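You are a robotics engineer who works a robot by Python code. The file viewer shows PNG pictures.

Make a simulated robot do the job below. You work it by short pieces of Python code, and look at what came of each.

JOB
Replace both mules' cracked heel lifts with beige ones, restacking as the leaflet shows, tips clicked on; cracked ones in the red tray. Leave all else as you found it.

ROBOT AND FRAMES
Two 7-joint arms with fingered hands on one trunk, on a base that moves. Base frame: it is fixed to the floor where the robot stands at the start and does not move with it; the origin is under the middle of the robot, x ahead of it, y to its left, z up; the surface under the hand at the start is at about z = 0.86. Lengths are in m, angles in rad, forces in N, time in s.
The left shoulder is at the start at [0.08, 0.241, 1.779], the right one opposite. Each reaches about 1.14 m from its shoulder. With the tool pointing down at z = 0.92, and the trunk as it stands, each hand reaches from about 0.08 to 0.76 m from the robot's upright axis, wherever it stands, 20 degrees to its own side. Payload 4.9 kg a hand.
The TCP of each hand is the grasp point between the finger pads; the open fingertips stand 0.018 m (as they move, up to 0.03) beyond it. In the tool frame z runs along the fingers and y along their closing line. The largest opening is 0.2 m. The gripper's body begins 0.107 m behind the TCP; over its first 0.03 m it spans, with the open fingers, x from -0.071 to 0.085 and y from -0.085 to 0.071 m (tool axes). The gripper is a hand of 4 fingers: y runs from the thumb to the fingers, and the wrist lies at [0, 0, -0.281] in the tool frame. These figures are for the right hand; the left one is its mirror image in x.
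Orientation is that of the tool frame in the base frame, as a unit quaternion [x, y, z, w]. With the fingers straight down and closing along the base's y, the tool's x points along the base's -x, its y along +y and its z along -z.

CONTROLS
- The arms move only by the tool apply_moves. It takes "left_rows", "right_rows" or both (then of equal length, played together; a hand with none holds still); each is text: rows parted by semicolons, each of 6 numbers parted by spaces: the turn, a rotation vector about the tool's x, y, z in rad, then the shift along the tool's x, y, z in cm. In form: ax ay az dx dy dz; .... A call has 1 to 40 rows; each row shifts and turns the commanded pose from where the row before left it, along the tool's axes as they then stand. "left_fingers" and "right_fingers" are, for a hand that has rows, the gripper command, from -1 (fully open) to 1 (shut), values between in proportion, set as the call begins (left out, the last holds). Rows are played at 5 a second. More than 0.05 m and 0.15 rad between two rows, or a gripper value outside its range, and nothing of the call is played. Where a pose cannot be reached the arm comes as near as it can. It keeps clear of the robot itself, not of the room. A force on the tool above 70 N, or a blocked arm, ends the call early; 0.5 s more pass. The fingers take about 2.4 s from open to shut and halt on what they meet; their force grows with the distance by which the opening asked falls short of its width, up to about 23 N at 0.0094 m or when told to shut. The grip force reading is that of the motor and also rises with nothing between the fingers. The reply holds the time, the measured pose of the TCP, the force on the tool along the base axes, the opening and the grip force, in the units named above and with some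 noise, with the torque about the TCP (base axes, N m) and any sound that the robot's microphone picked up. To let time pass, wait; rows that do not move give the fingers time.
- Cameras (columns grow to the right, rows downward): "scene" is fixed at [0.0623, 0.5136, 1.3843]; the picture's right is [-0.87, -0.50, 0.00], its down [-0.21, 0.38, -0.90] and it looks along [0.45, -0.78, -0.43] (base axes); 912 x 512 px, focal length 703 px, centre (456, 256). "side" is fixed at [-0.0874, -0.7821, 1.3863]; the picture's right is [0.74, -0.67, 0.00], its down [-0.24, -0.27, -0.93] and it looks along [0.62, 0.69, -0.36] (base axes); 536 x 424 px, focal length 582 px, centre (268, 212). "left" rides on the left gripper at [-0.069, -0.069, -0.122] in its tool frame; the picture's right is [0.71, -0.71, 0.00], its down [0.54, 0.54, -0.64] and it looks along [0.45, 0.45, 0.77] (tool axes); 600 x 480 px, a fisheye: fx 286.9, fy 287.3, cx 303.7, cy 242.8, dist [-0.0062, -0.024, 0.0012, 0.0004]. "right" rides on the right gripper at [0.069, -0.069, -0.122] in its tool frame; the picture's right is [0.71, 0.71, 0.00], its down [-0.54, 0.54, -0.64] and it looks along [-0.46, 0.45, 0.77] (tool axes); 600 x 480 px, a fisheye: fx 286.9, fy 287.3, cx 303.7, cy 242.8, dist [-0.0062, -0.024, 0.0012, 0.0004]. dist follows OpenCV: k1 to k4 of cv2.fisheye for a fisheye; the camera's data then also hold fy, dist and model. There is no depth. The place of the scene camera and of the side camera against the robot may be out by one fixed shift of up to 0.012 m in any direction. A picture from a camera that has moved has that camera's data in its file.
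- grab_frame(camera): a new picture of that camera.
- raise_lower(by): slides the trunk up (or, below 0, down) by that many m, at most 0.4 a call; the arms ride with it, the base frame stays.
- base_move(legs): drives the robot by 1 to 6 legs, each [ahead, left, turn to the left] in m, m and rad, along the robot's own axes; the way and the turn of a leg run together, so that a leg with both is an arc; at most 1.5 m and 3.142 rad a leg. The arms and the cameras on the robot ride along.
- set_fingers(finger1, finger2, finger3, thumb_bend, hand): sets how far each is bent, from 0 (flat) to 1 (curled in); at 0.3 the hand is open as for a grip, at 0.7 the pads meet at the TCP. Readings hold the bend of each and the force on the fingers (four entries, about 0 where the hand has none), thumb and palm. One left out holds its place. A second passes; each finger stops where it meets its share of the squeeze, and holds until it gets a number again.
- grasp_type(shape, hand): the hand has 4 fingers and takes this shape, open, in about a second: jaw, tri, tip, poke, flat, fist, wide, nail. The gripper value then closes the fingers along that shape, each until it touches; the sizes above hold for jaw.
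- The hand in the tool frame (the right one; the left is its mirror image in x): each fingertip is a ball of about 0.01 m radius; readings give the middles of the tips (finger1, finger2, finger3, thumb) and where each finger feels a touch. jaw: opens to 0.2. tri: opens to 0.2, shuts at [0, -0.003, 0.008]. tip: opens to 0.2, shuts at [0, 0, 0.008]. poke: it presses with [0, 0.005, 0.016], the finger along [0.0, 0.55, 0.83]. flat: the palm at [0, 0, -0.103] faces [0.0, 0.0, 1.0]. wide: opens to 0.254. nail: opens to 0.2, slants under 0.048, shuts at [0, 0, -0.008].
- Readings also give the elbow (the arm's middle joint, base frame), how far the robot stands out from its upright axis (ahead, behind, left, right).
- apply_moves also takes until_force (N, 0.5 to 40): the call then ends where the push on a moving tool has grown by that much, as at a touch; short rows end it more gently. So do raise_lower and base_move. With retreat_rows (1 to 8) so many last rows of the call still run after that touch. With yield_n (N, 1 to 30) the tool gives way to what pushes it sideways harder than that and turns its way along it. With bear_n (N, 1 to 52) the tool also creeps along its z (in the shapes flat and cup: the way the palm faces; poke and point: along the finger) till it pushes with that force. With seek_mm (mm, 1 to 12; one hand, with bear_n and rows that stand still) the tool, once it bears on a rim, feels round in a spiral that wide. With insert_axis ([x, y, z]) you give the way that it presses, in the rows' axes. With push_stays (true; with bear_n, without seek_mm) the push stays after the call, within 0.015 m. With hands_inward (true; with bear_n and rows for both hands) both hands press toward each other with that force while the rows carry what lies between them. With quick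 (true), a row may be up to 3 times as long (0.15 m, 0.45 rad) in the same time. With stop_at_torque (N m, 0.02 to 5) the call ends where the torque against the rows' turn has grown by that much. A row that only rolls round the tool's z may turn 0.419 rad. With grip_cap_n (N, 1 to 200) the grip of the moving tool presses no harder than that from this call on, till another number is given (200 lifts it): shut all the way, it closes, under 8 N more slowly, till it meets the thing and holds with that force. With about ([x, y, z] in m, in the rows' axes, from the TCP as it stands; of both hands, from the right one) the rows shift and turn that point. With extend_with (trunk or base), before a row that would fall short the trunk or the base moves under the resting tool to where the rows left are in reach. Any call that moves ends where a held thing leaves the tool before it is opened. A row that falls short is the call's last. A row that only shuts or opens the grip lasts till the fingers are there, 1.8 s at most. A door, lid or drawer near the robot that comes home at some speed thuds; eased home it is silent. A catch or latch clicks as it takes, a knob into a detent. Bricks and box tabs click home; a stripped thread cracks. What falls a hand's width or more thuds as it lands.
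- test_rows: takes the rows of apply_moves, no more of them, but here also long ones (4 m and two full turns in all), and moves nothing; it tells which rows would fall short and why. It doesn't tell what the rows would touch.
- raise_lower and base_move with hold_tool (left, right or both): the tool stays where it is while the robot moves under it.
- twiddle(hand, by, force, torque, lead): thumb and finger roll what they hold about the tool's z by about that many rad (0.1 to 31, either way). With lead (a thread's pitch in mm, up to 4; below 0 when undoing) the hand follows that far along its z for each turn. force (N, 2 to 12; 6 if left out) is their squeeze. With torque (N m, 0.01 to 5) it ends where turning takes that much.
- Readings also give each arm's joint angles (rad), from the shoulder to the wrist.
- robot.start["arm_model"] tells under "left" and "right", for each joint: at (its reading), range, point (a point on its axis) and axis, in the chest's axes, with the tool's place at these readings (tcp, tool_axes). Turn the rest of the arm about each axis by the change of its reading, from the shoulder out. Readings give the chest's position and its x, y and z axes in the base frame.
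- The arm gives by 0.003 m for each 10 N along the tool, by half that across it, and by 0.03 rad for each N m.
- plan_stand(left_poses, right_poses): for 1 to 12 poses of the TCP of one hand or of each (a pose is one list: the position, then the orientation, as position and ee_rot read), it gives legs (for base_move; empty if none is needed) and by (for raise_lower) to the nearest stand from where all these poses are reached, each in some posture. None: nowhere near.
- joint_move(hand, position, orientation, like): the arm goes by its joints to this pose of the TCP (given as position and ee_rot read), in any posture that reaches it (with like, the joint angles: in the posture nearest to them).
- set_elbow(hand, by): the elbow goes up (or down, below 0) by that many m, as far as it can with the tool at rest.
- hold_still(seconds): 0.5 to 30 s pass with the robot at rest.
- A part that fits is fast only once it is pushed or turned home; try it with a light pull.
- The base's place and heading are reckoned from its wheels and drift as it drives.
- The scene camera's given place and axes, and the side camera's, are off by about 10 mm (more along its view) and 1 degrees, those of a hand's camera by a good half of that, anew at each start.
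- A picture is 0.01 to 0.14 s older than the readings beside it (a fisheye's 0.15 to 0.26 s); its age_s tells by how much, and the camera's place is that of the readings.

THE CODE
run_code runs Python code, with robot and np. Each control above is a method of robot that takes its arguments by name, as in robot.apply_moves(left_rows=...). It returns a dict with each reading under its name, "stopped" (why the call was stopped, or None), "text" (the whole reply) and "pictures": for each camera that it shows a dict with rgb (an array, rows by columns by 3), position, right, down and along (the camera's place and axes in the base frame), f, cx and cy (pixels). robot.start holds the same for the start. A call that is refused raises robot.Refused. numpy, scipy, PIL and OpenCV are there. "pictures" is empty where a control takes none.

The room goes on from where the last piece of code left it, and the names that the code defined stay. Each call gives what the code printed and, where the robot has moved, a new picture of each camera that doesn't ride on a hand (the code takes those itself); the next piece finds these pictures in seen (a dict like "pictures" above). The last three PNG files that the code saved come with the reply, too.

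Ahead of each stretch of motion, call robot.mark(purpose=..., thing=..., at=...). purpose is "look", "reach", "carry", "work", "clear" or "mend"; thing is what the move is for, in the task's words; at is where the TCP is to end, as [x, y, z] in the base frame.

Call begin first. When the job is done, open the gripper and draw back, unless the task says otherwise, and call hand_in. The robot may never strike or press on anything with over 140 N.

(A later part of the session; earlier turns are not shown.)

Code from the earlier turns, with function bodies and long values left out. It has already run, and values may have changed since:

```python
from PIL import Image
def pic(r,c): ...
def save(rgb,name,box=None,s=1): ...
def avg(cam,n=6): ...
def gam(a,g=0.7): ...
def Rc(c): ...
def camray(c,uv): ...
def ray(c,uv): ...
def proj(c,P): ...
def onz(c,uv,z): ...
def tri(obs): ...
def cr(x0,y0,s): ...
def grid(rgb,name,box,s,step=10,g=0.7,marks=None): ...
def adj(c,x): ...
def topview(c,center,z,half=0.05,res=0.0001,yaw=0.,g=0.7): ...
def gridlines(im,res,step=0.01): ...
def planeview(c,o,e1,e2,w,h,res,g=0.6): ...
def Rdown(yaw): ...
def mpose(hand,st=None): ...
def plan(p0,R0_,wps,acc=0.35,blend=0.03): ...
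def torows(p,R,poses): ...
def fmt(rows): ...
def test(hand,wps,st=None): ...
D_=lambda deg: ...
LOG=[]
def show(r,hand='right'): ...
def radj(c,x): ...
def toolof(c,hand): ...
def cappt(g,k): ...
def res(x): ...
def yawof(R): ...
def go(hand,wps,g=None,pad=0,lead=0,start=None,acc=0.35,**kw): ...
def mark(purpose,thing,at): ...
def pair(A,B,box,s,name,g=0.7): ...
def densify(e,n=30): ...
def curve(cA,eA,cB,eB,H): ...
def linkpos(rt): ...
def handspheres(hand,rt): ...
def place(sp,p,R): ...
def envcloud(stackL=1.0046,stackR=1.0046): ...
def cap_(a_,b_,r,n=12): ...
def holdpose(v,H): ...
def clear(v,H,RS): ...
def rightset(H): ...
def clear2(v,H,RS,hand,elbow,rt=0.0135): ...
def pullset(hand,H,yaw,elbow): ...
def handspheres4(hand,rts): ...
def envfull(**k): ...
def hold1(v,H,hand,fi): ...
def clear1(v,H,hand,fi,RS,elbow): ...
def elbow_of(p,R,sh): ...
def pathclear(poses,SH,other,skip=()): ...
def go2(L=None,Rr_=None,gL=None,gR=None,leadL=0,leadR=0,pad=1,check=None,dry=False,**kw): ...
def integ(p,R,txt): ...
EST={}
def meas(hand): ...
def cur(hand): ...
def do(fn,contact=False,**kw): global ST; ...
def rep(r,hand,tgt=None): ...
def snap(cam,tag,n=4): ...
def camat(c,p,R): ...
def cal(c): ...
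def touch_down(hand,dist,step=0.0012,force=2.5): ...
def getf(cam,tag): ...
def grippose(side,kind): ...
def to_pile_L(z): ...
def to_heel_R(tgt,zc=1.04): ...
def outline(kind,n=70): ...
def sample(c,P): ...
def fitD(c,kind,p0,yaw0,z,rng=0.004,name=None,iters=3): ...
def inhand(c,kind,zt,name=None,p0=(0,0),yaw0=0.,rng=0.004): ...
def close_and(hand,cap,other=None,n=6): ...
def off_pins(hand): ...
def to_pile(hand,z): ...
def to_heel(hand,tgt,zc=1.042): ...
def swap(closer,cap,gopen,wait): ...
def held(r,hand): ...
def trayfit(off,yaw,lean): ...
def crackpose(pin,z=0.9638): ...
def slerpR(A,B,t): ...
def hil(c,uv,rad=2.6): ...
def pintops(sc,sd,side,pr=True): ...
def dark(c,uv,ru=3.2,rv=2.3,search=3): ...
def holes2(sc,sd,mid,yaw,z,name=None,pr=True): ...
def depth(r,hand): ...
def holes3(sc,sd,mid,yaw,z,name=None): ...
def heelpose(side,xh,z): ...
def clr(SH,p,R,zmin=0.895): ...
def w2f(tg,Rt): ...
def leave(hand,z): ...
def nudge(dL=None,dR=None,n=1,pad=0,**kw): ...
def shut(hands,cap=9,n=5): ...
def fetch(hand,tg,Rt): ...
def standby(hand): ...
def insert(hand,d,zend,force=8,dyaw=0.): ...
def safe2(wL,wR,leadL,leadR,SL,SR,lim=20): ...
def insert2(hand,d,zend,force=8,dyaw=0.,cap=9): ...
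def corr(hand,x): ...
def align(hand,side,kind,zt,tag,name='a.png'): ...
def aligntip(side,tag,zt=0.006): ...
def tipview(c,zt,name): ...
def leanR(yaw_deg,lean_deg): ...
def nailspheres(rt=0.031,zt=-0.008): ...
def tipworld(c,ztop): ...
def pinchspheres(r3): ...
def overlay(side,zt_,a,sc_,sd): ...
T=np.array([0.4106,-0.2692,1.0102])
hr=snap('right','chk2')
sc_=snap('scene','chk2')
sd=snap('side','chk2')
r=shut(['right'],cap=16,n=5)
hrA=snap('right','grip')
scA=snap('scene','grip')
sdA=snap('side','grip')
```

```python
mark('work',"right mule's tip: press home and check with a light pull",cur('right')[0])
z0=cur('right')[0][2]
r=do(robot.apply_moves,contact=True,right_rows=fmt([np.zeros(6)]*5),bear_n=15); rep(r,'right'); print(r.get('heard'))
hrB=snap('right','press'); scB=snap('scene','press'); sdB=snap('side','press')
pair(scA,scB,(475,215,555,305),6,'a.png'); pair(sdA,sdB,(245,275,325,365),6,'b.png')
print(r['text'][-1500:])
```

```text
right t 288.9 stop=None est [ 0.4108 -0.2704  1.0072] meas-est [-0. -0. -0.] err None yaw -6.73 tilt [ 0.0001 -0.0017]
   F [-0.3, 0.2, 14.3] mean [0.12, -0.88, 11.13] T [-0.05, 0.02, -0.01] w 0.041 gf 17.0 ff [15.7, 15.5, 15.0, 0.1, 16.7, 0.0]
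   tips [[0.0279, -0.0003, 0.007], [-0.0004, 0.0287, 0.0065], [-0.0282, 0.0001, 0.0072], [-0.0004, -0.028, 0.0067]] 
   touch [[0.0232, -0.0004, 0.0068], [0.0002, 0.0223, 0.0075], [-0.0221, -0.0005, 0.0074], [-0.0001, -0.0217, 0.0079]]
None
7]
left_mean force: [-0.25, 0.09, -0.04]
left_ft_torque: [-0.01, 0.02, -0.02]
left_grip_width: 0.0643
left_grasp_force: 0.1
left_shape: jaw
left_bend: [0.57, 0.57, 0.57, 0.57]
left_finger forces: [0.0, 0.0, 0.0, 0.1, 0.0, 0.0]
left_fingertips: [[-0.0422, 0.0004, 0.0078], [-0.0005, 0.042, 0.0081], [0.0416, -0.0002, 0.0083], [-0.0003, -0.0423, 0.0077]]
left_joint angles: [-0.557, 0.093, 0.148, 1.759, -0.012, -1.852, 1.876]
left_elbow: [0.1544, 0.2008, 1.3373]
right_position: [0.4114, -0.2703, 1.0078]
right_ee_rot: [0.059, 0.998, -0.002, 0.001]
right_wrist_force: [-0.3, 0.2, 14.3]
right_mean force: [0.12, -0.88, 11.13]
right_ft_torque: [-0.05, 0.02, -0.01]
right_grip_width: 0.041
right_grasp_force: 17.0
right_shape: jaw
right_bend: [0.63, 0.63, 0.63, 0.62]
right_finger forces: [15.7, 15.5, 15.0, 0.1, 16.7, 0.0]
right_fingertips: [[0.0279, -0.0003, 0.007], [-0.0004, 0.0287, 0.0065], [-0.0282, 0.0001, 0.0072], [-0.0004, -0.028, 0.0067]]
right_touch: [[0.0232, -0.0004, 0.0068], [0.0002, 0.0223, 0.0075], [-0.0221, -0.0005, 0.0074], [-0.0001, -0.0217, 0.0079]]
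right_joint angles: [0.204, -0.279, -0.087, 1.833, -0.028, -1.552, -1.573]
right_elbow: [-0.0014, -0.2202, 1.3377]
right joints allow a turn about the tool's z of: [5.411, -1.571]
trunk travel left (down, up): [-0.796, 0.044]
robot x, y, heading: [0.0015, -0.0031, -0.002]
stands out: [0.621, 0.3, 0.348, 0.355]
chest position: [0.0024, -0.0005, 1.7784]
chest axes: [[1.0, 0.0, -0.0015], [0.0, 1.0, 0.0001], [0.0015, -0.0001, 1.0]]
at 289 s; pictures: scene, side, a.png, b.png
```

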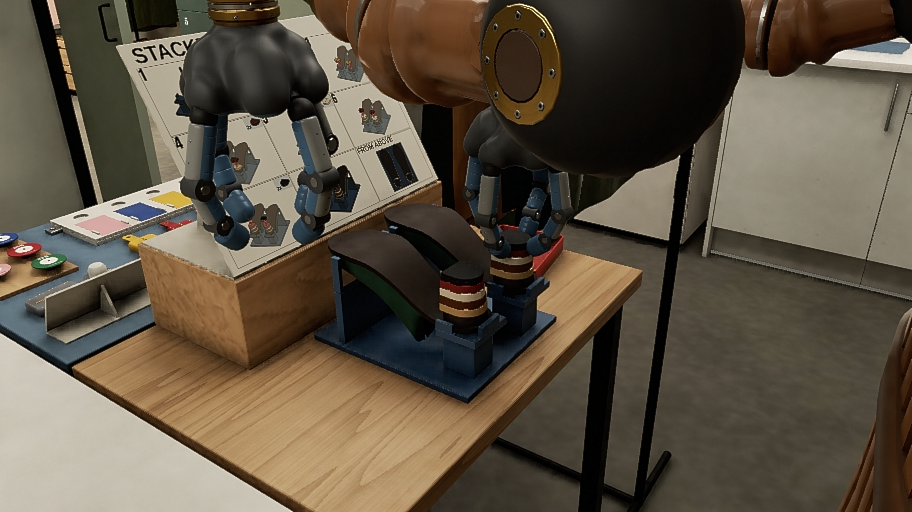

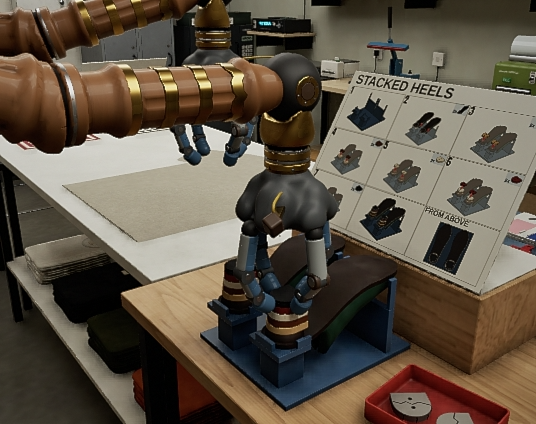

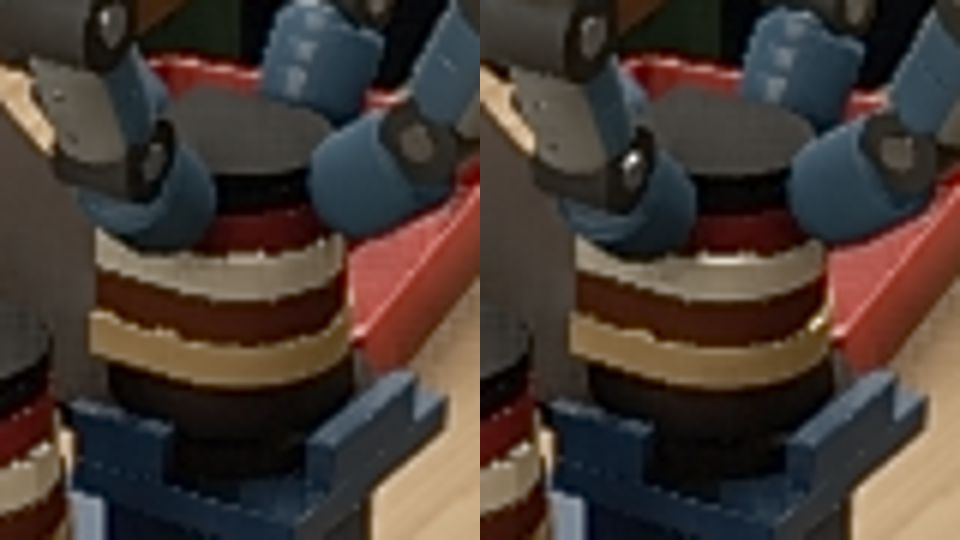

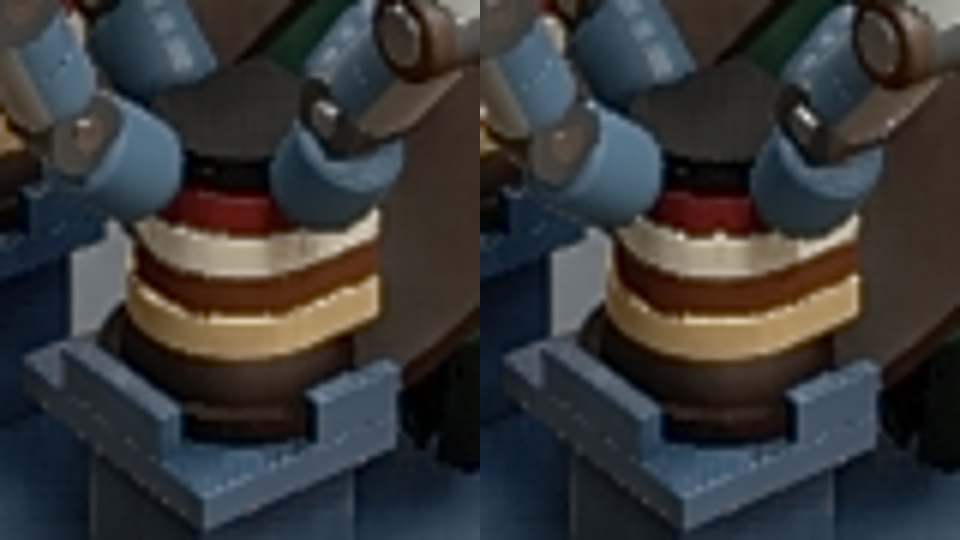

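```python
for kw,r_ in LOG:
    if 240<r_['clock']<244: print(r_['clock'],kw.get('right_rows'),r_['right_wrist_force'],r_.get('right_mean force'))
```

```text
240.2 0.00000 0.00000 0.00000 0.00000 0.00000 0.00000; 0.00000 0.00000 0.00000 0.00000 0.00000 0.00000; 0.00000 0.00000 0.00000 0.00000 0.00000 0.00000; 0.00000 0.00000 0.00000 0.00000 0.00000 0.00000; 0.00000 0.00000 0.00000 0.00000 0.00000 0.00000 [-2.6, 0.8, 14.9] [-0.05, 1.03, 9.48]
241.3 0.00000 0.00000 0.00000 -0.00010 0.00005 -0.12000; 0.00000 0.00000 0.00000 -0.00010 0.00005 -0.12000; 0.00000 0.00000 0.00000 0.00000 0.00000 0.00000; 0.00000 0.00000 0.00000 0.00000 0.00000 0.00000; 0.00000 0.00000 0.00000 0.00000 0.00000 0.00000 [1.2, 0.7, 8.0] [0.17, 0.68, 8.45]
242.5 0.00000 0.00000 0.00000 -0.00019 0.00009 -0.23500; 0.00000 0.00000 0.00000 -0.00019 0.00009 -0.23500; 0.00000 0.00000 0.00000 0.00000 0.00000 0.00000; 0.00000 0.00000 0.00000 0.00000 0.00000 0.00000; 0.00000 0.00000 0.00000 0.00000 0.00000 0.00000 [1.2, -0.2, -1.7] [0.65, 1.91, -0.73]
243.4 0.00000 0.00000 0.00000 -0.00016 0.00008 -0.20000; 0.00000 0.00000 0.00000 0.00000 0.00000 0.00000; 0.00000 0.00000 0.00000 0.00000 0.00000 0.00000; 0.00000 0.00000 0.00000 0.00000 0.00000 0.00000 [2.1, -0.8, -4.5] [2.01, -0.36, -4.08]
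at 289 s; pictures: none, as the robot has not moved
```

```python
r=nudge(None,[0,0,0.0086],n=3,pad=3); rep(r,'right'); print(r.get('heard'))
hrC=snap('right','pull'); scC=snap('scene','pull'); sdC=snap('side','pull')
pair(scA,scC,(475,215,555,305),6,'a.png'); pair(sdA,sdC,(245,275,325,365),6,'b.png'); pair(hrA,hrC,(240,130,360,280),4,'c.png')
```

```text
right t 290.2 stop=None est [ 0.4108 -0.2704  1.0158] meas-est [-0.2  1.1 -6.9] err None yaw -6.73 tilt [ 0.0001 -0.0017]
   F [1.7, -2.1, 0.1] mean [1.38, -0.77, -0.54] T [0.02, -0.02, 0.03] w 0.0403 gf 15.8 ff [13.7, 13.8, 14.6, 0.0, 14.0, 0.0]
   tips [[0.0279, -0.0003, 0.007], [-0.0004, 0.0287, 0.0065], [-0.0296, 0.0001, 0.0074], [0.0002, -0.0282, 0.0075]] 
   touch [[0.0237, -0.0009, 0.0069], [0.0009, 0.0217, 0.0072], [-0.0218, 0.0, 0.0078], [0.0007, -0.0214, 0.0079]]
None
at 290 s; pictures: scene, side, a.png, b.png, c.png
```

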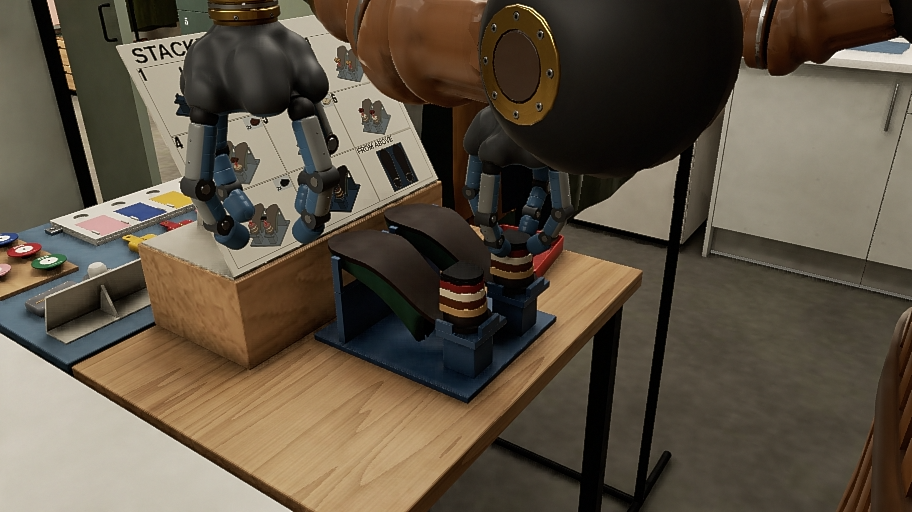

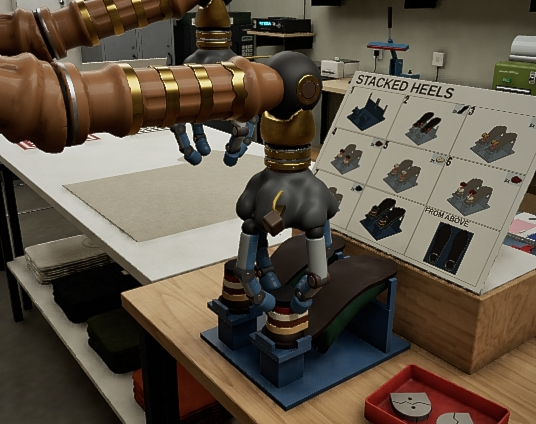

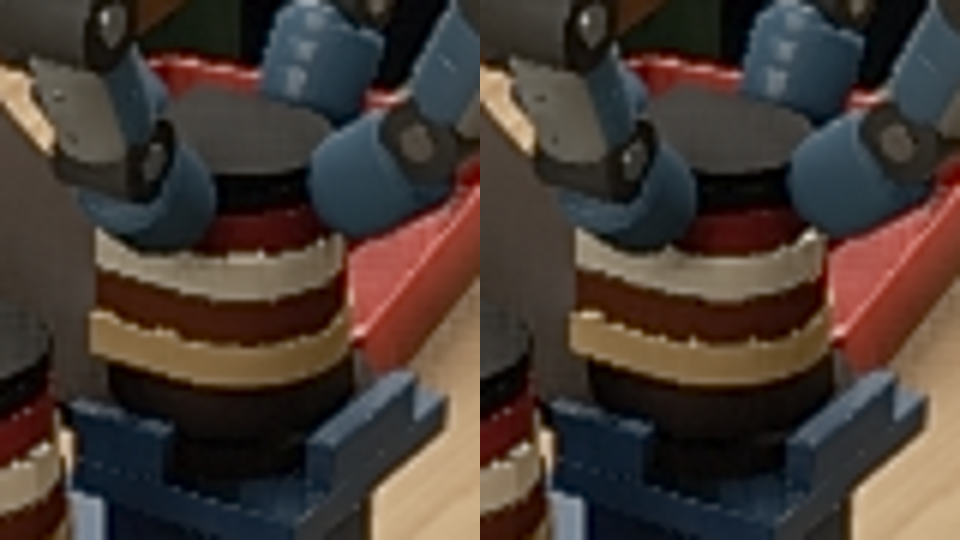

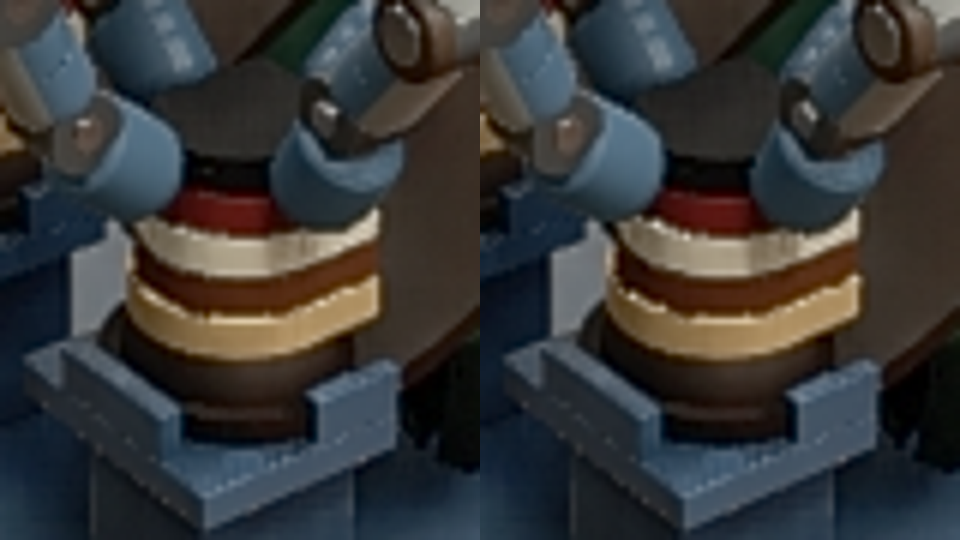

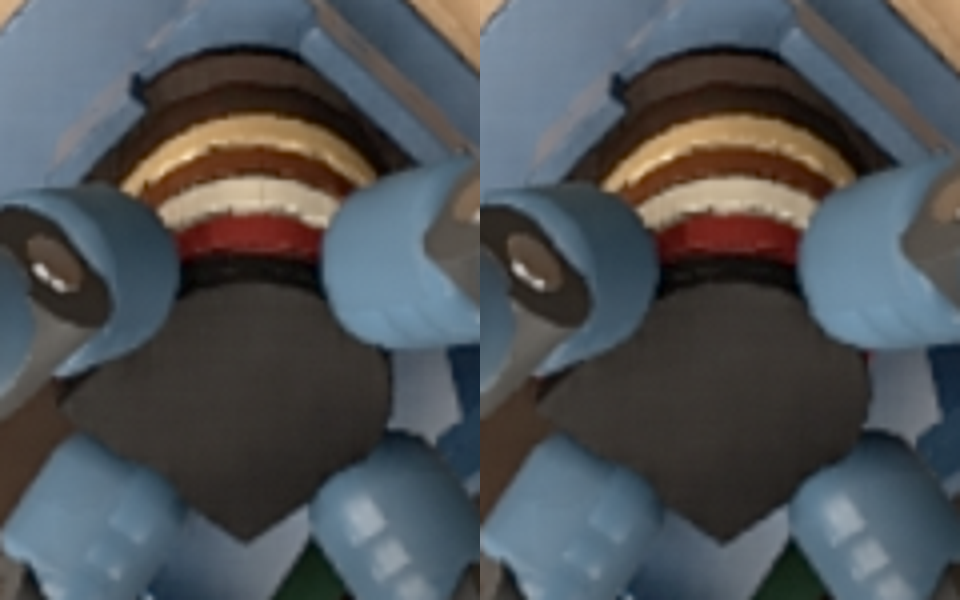

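```python
p,R=cur('right'); EST['right']=(np.array([0.4108,-0.2695,1.0097]),R)
r=nudge(None,[0,0,0.0021],n=1,pad=3); rep(r,'right'); print(r.get('heard'))
hrC=snap('right','pull'); scC=snap('scene','pull'); sdC=snap('side','pull')
pair(scA,scC,(475,215,555,305),6,'a.png'); pair(sdA,sdC,(245,275,325,365),6,'b.png'); pair(hrA,hrC,(240,130,360,280),4,'c.png')
```

```text
right t 291.1 stop=None est [ 0.4108 -0.2695  1.0118] meas-est [ 0.3 -0.8 -1.6] err None yaw -6.73 tilt [ 0.0001 -0.0017]
   F [4.5, -1.1, -2.8] mean [3.54, -0.61, -2.65] T [0.01, -0.02, -0.01] w 0.0402 gf 15.9 ff [12.8, 13.5, 15.2, 0.0, 13.7, 0.0]
   tips [[0.0279, -0.0003, 0.007], [-0.0004, 0.0287, 0.0065], [-0.0296, 0.0001, 0.0074], [0.0002, -0.0282, 0.0075]] 
   touch [[0.0224, -0.0005, 0.0066], [-0.0006, 0.0223, 0.0067], [-0.0221, 0.0004, 0.0077], [-0.0003, -0.0208, 0.0083]]
None
at 291 s; pictures: scene, side, a.png, b.png, c.png
```

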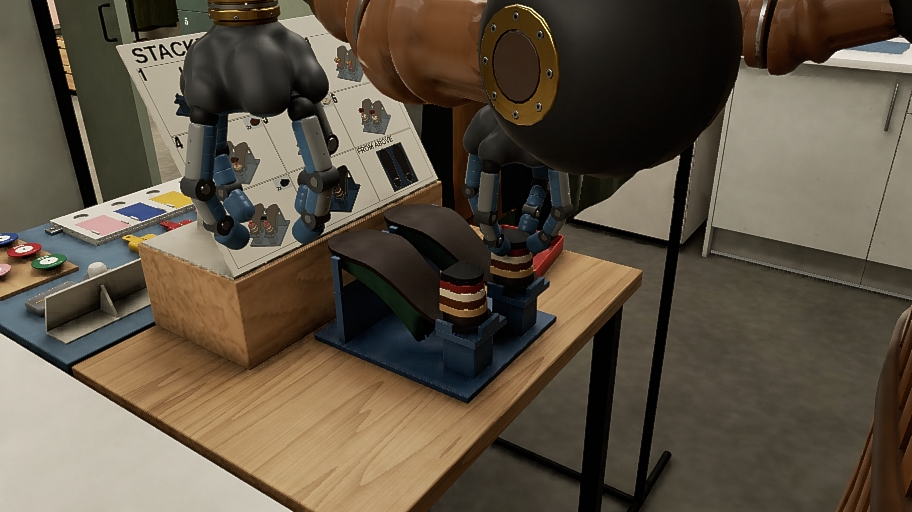

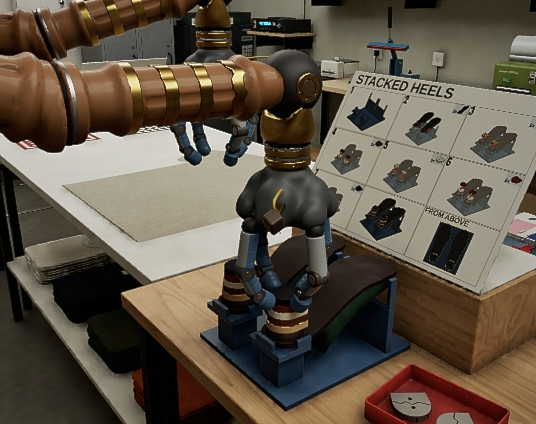

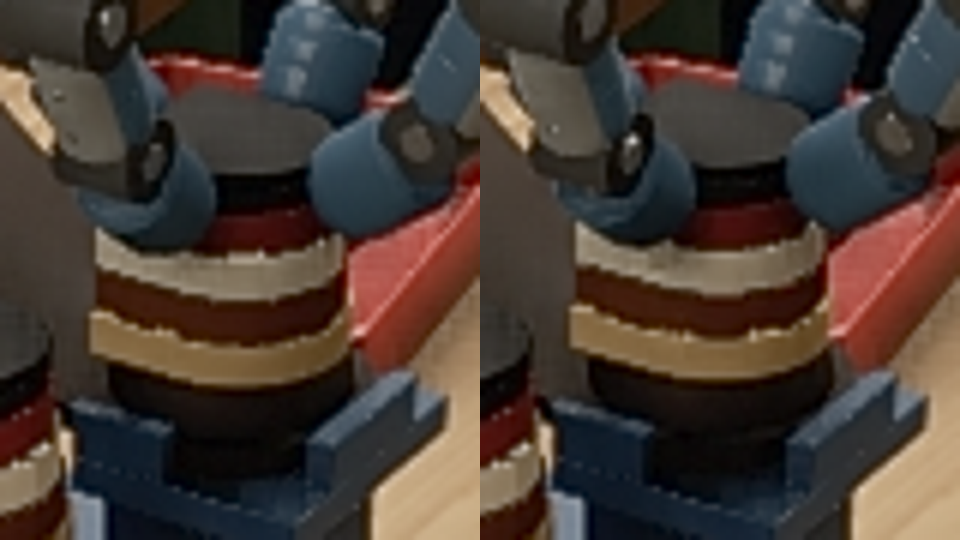

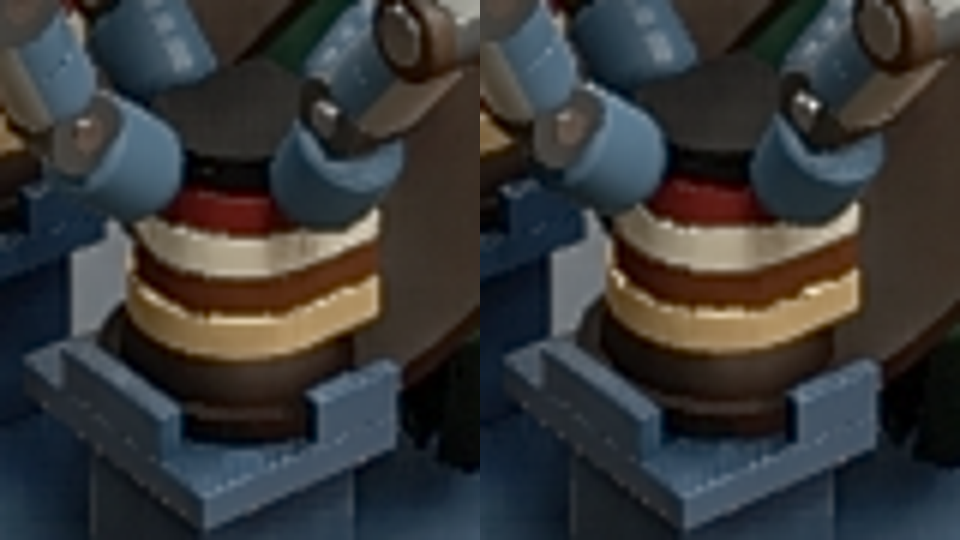

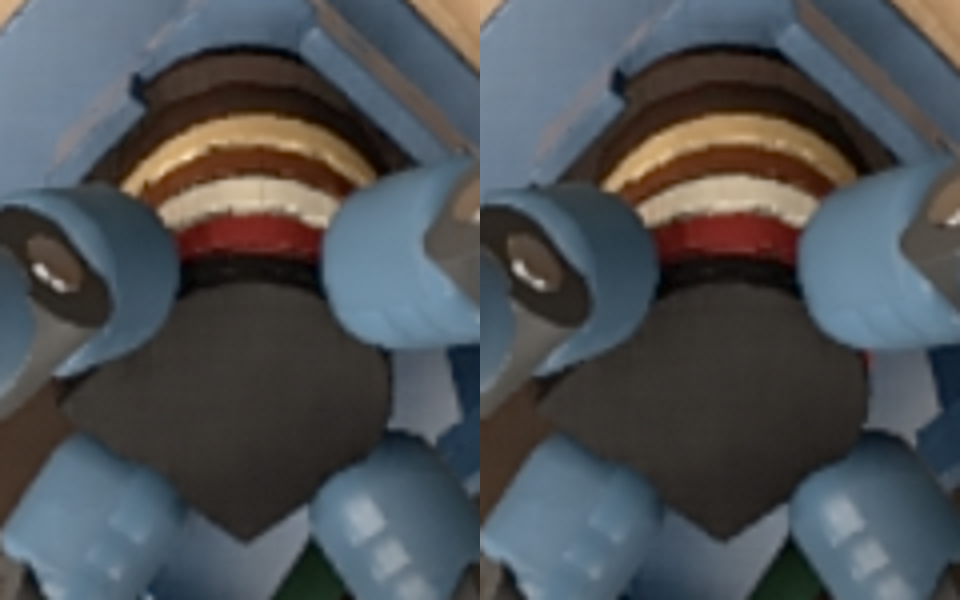

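```python
E=np.array([0.385,-0.42,1.135])
mark('clear',"right mule's tip",E)
p,R=cur('right')
p1=p+np.array([0,0,-0.0021])
rows=[np.r_[0,0,0,100*R.T@(p1-p)],np.zeros(6),np.zeros(6)]+torows(p1,R,plan(p1,R,[(np.array([0.4108,-0.2695,1.062]),None,0.12,0.02),(E,None,0.22)],acc=0.35))
print(len(rows)); q=p.copy()
for rw in rows: q=q+R@rw[3:]/100; print(np.round(q,4))
r=do(robot.apply_moves,right_rows=fmt(rows),right_fingers=0.3); rep(r,'right',E); print(r.get('heard'))
sc_=snap('scene','end'); sd=snap('side','end'); hr=snap('right','end'); hl=snap('left','end')
grid(sc_['rgb'],'a.png',(310,190,580,410),4)
grid(sd['rgb'],'b.png',(180,200,536,424),3)
Image.fromarray(np.hstack([gam(hl['rgb'],0.8),gam(hr['rgb'],0.8)]).astype(np.uint8)).save('c.png')
```

```text
12
[ 0.4108 -0.2695  1.0097]
[ 0.4108 -0.2695  1.0097]
[ 0.4108 -0.2695  1.0097]
[ 0.4108 -0.2695  1.0167]
[ 0.4108 -0.2695  1.0363]
[ 0.4102 -0.2729  1.0574]
[ 0.4068 -0.2928  1.0733]
[ 0.4006 -0.3287  1.0907]
[ 0.3942 -0.3664  1.109 ]
[ 0.3891 -0.3959  1.1233]
[ 0.3861 -0.4138  1.132 ]
[ 0.385 -0.42   1.135]
right t 294.7 stop=None est [ 0.3848 -0.42    1.1342] meas-est [-0.1 -0.  -0.5] err [-0.2 -0.  -0.8] yaw -6.75 tilt [-0.0005 -0.0017]
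   F [0.1, -0.6, 0.6] mean None T [-0.01, 0.02, 0.01] w 0.0694 gf 0.0 ff [0.0, 0.1, 0.0, 0.0, 0.0, 0.1]
   tips [[0.0448, 0.0003, 0.0083], [-0.0009, 0.0436, 0.008], [-0.0453, -0.0001, 0.0084], [0.0003, -0.0451, 0.0077]] 
   touch None
None
at 295 s; pictures: scene, side, a.png, b.png, c.png
```

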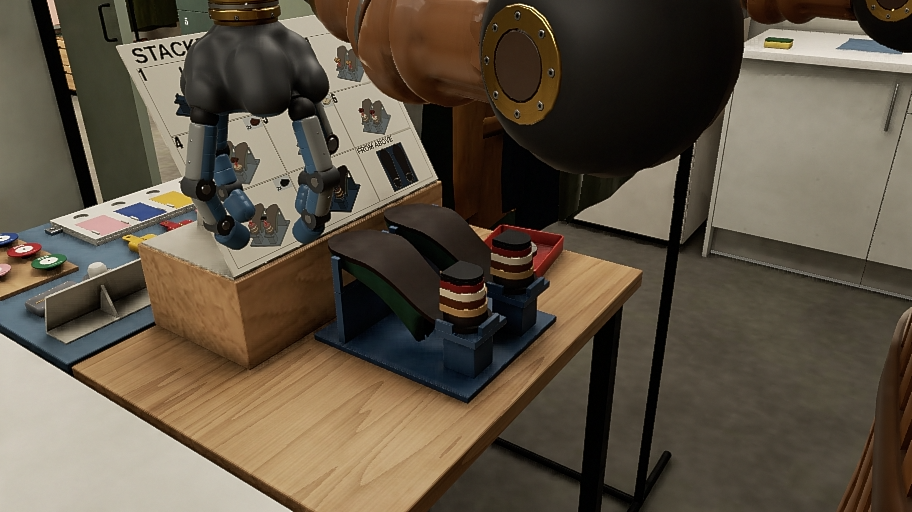

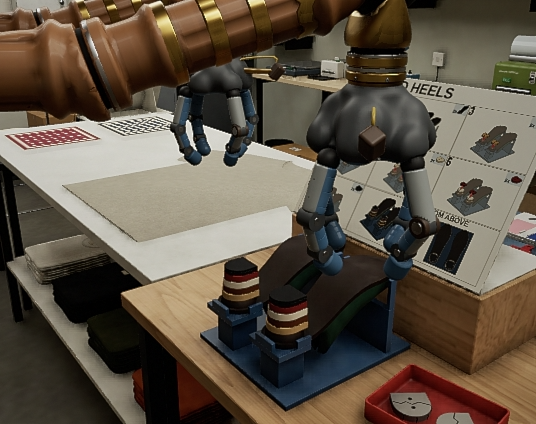

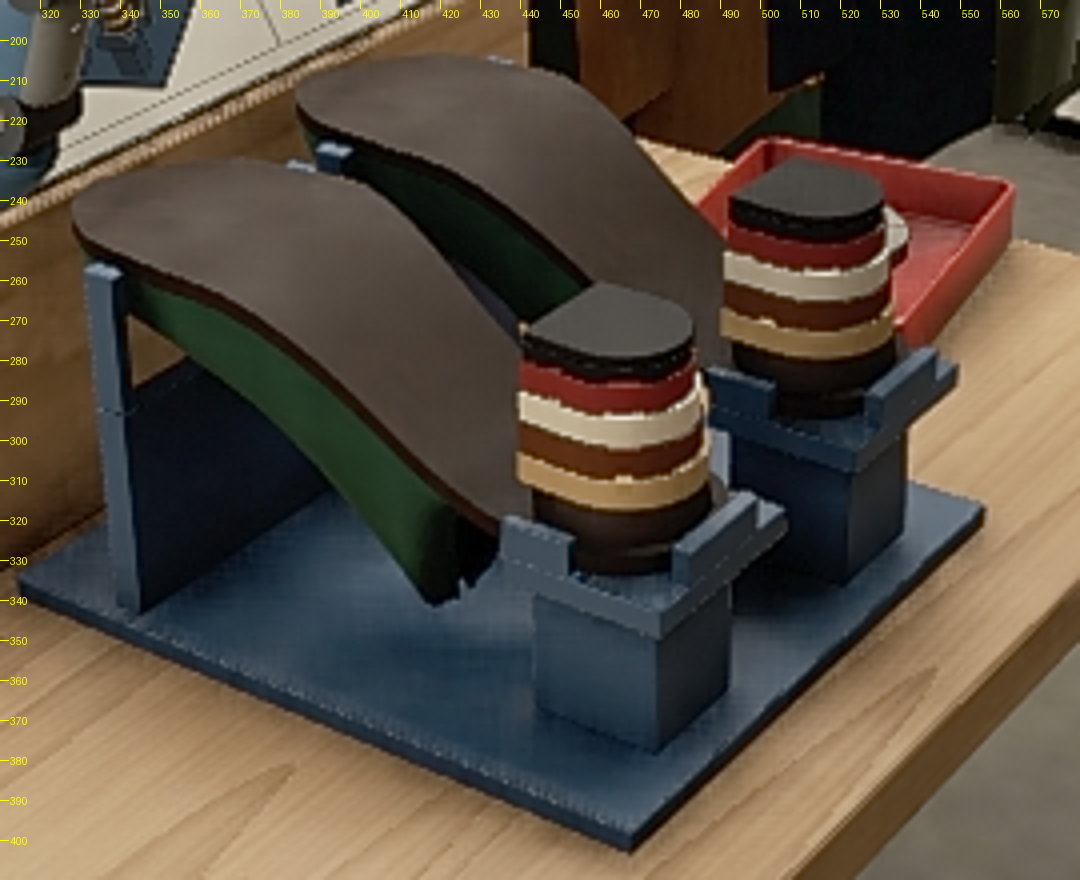

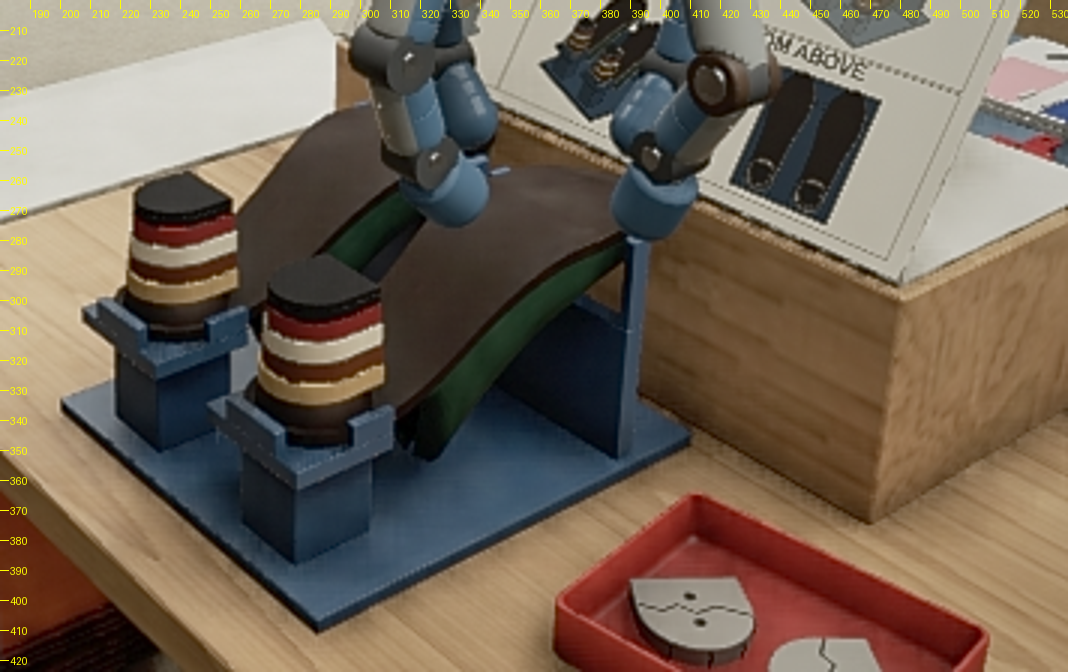

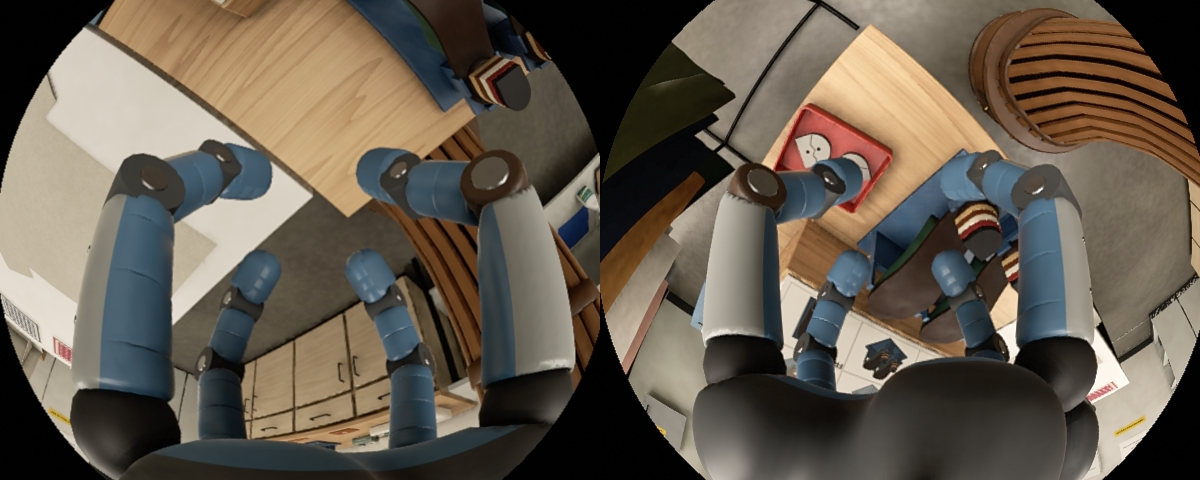

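```python
s0=robot.start['pictures']
A=s0['scene']['rgb'].astype(np.float32); B=sc_['rgb']
Image.fromarray(np.vstack([gam(A,0.8),gam(B,0.8)]).astype(np.uint8)).save('a.png')
A=s0['side']['rgb'].astype(np.float32); B=sd['rgb']
Image.fromarray(np.hstack([gam(A,0.8),gam(B,0.8)]).astype(np.uint8)).resize((1608,636),Image.BICUBIC).save('b.png')
grid(sdC['rgb'],'c.png',(315,70,536,290),5,step=20,g=0.8)
```

```text
at 295 s; pictures: a.png, b.png, c.png
```

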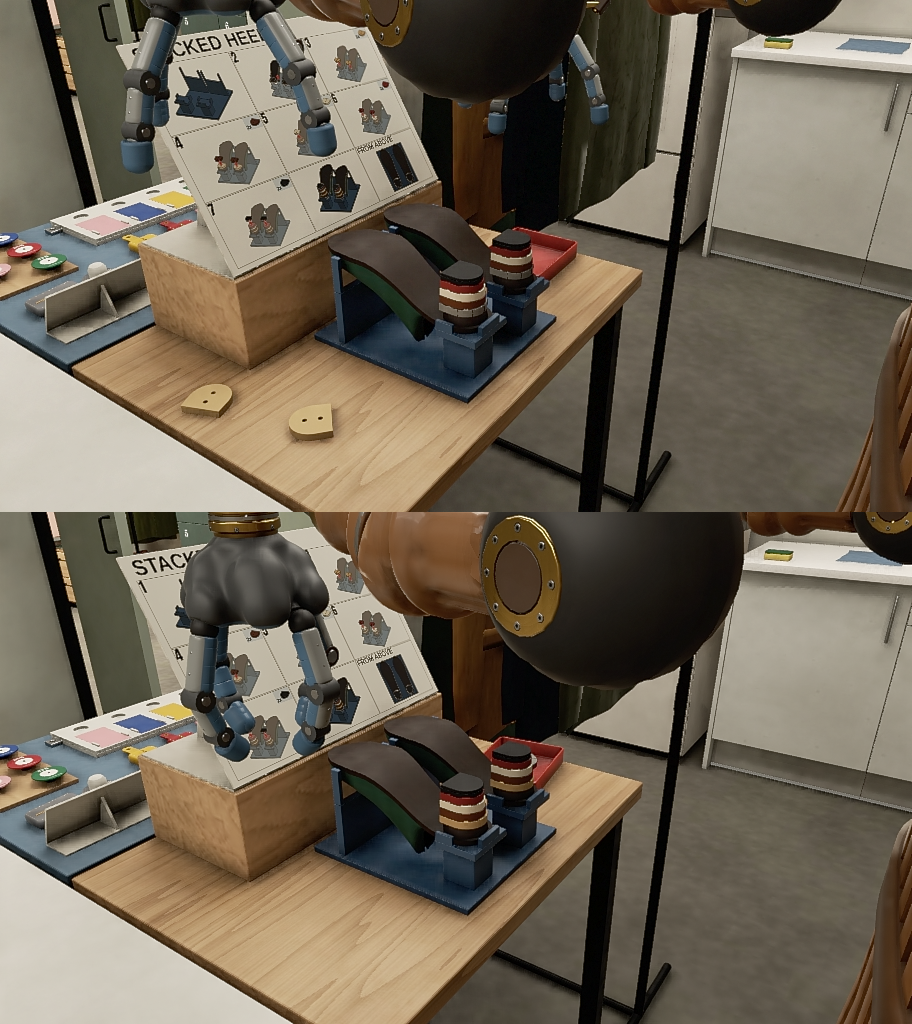

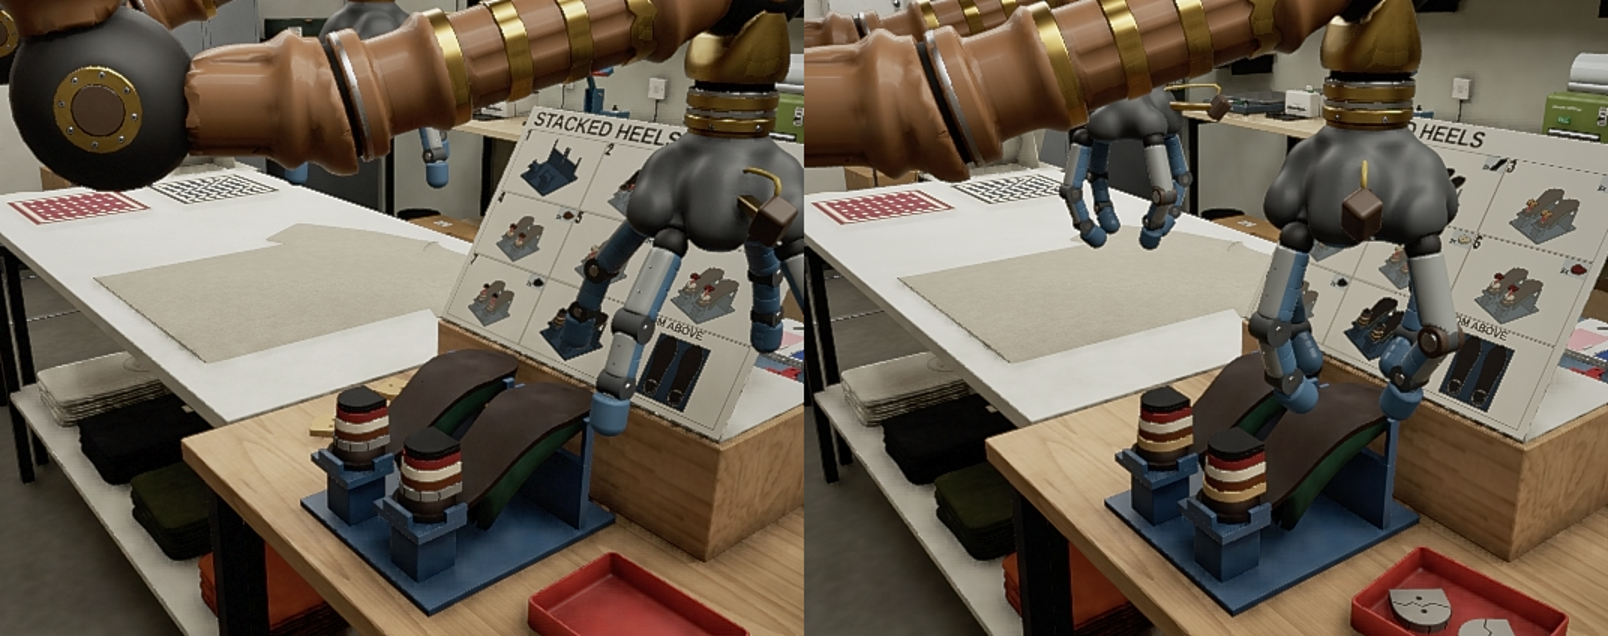

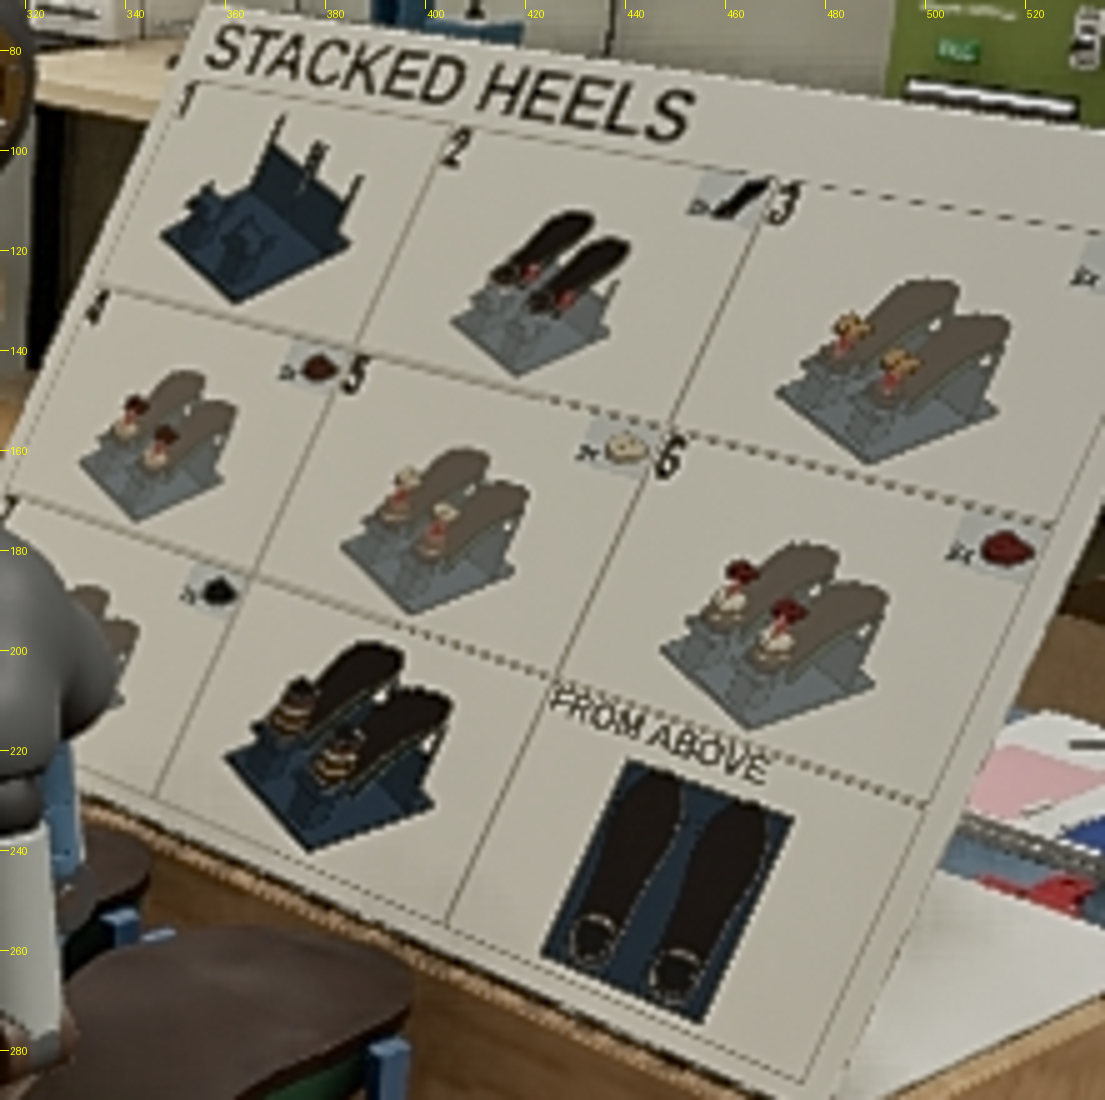

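Request:
hand_in()

```text
Handed in.
```

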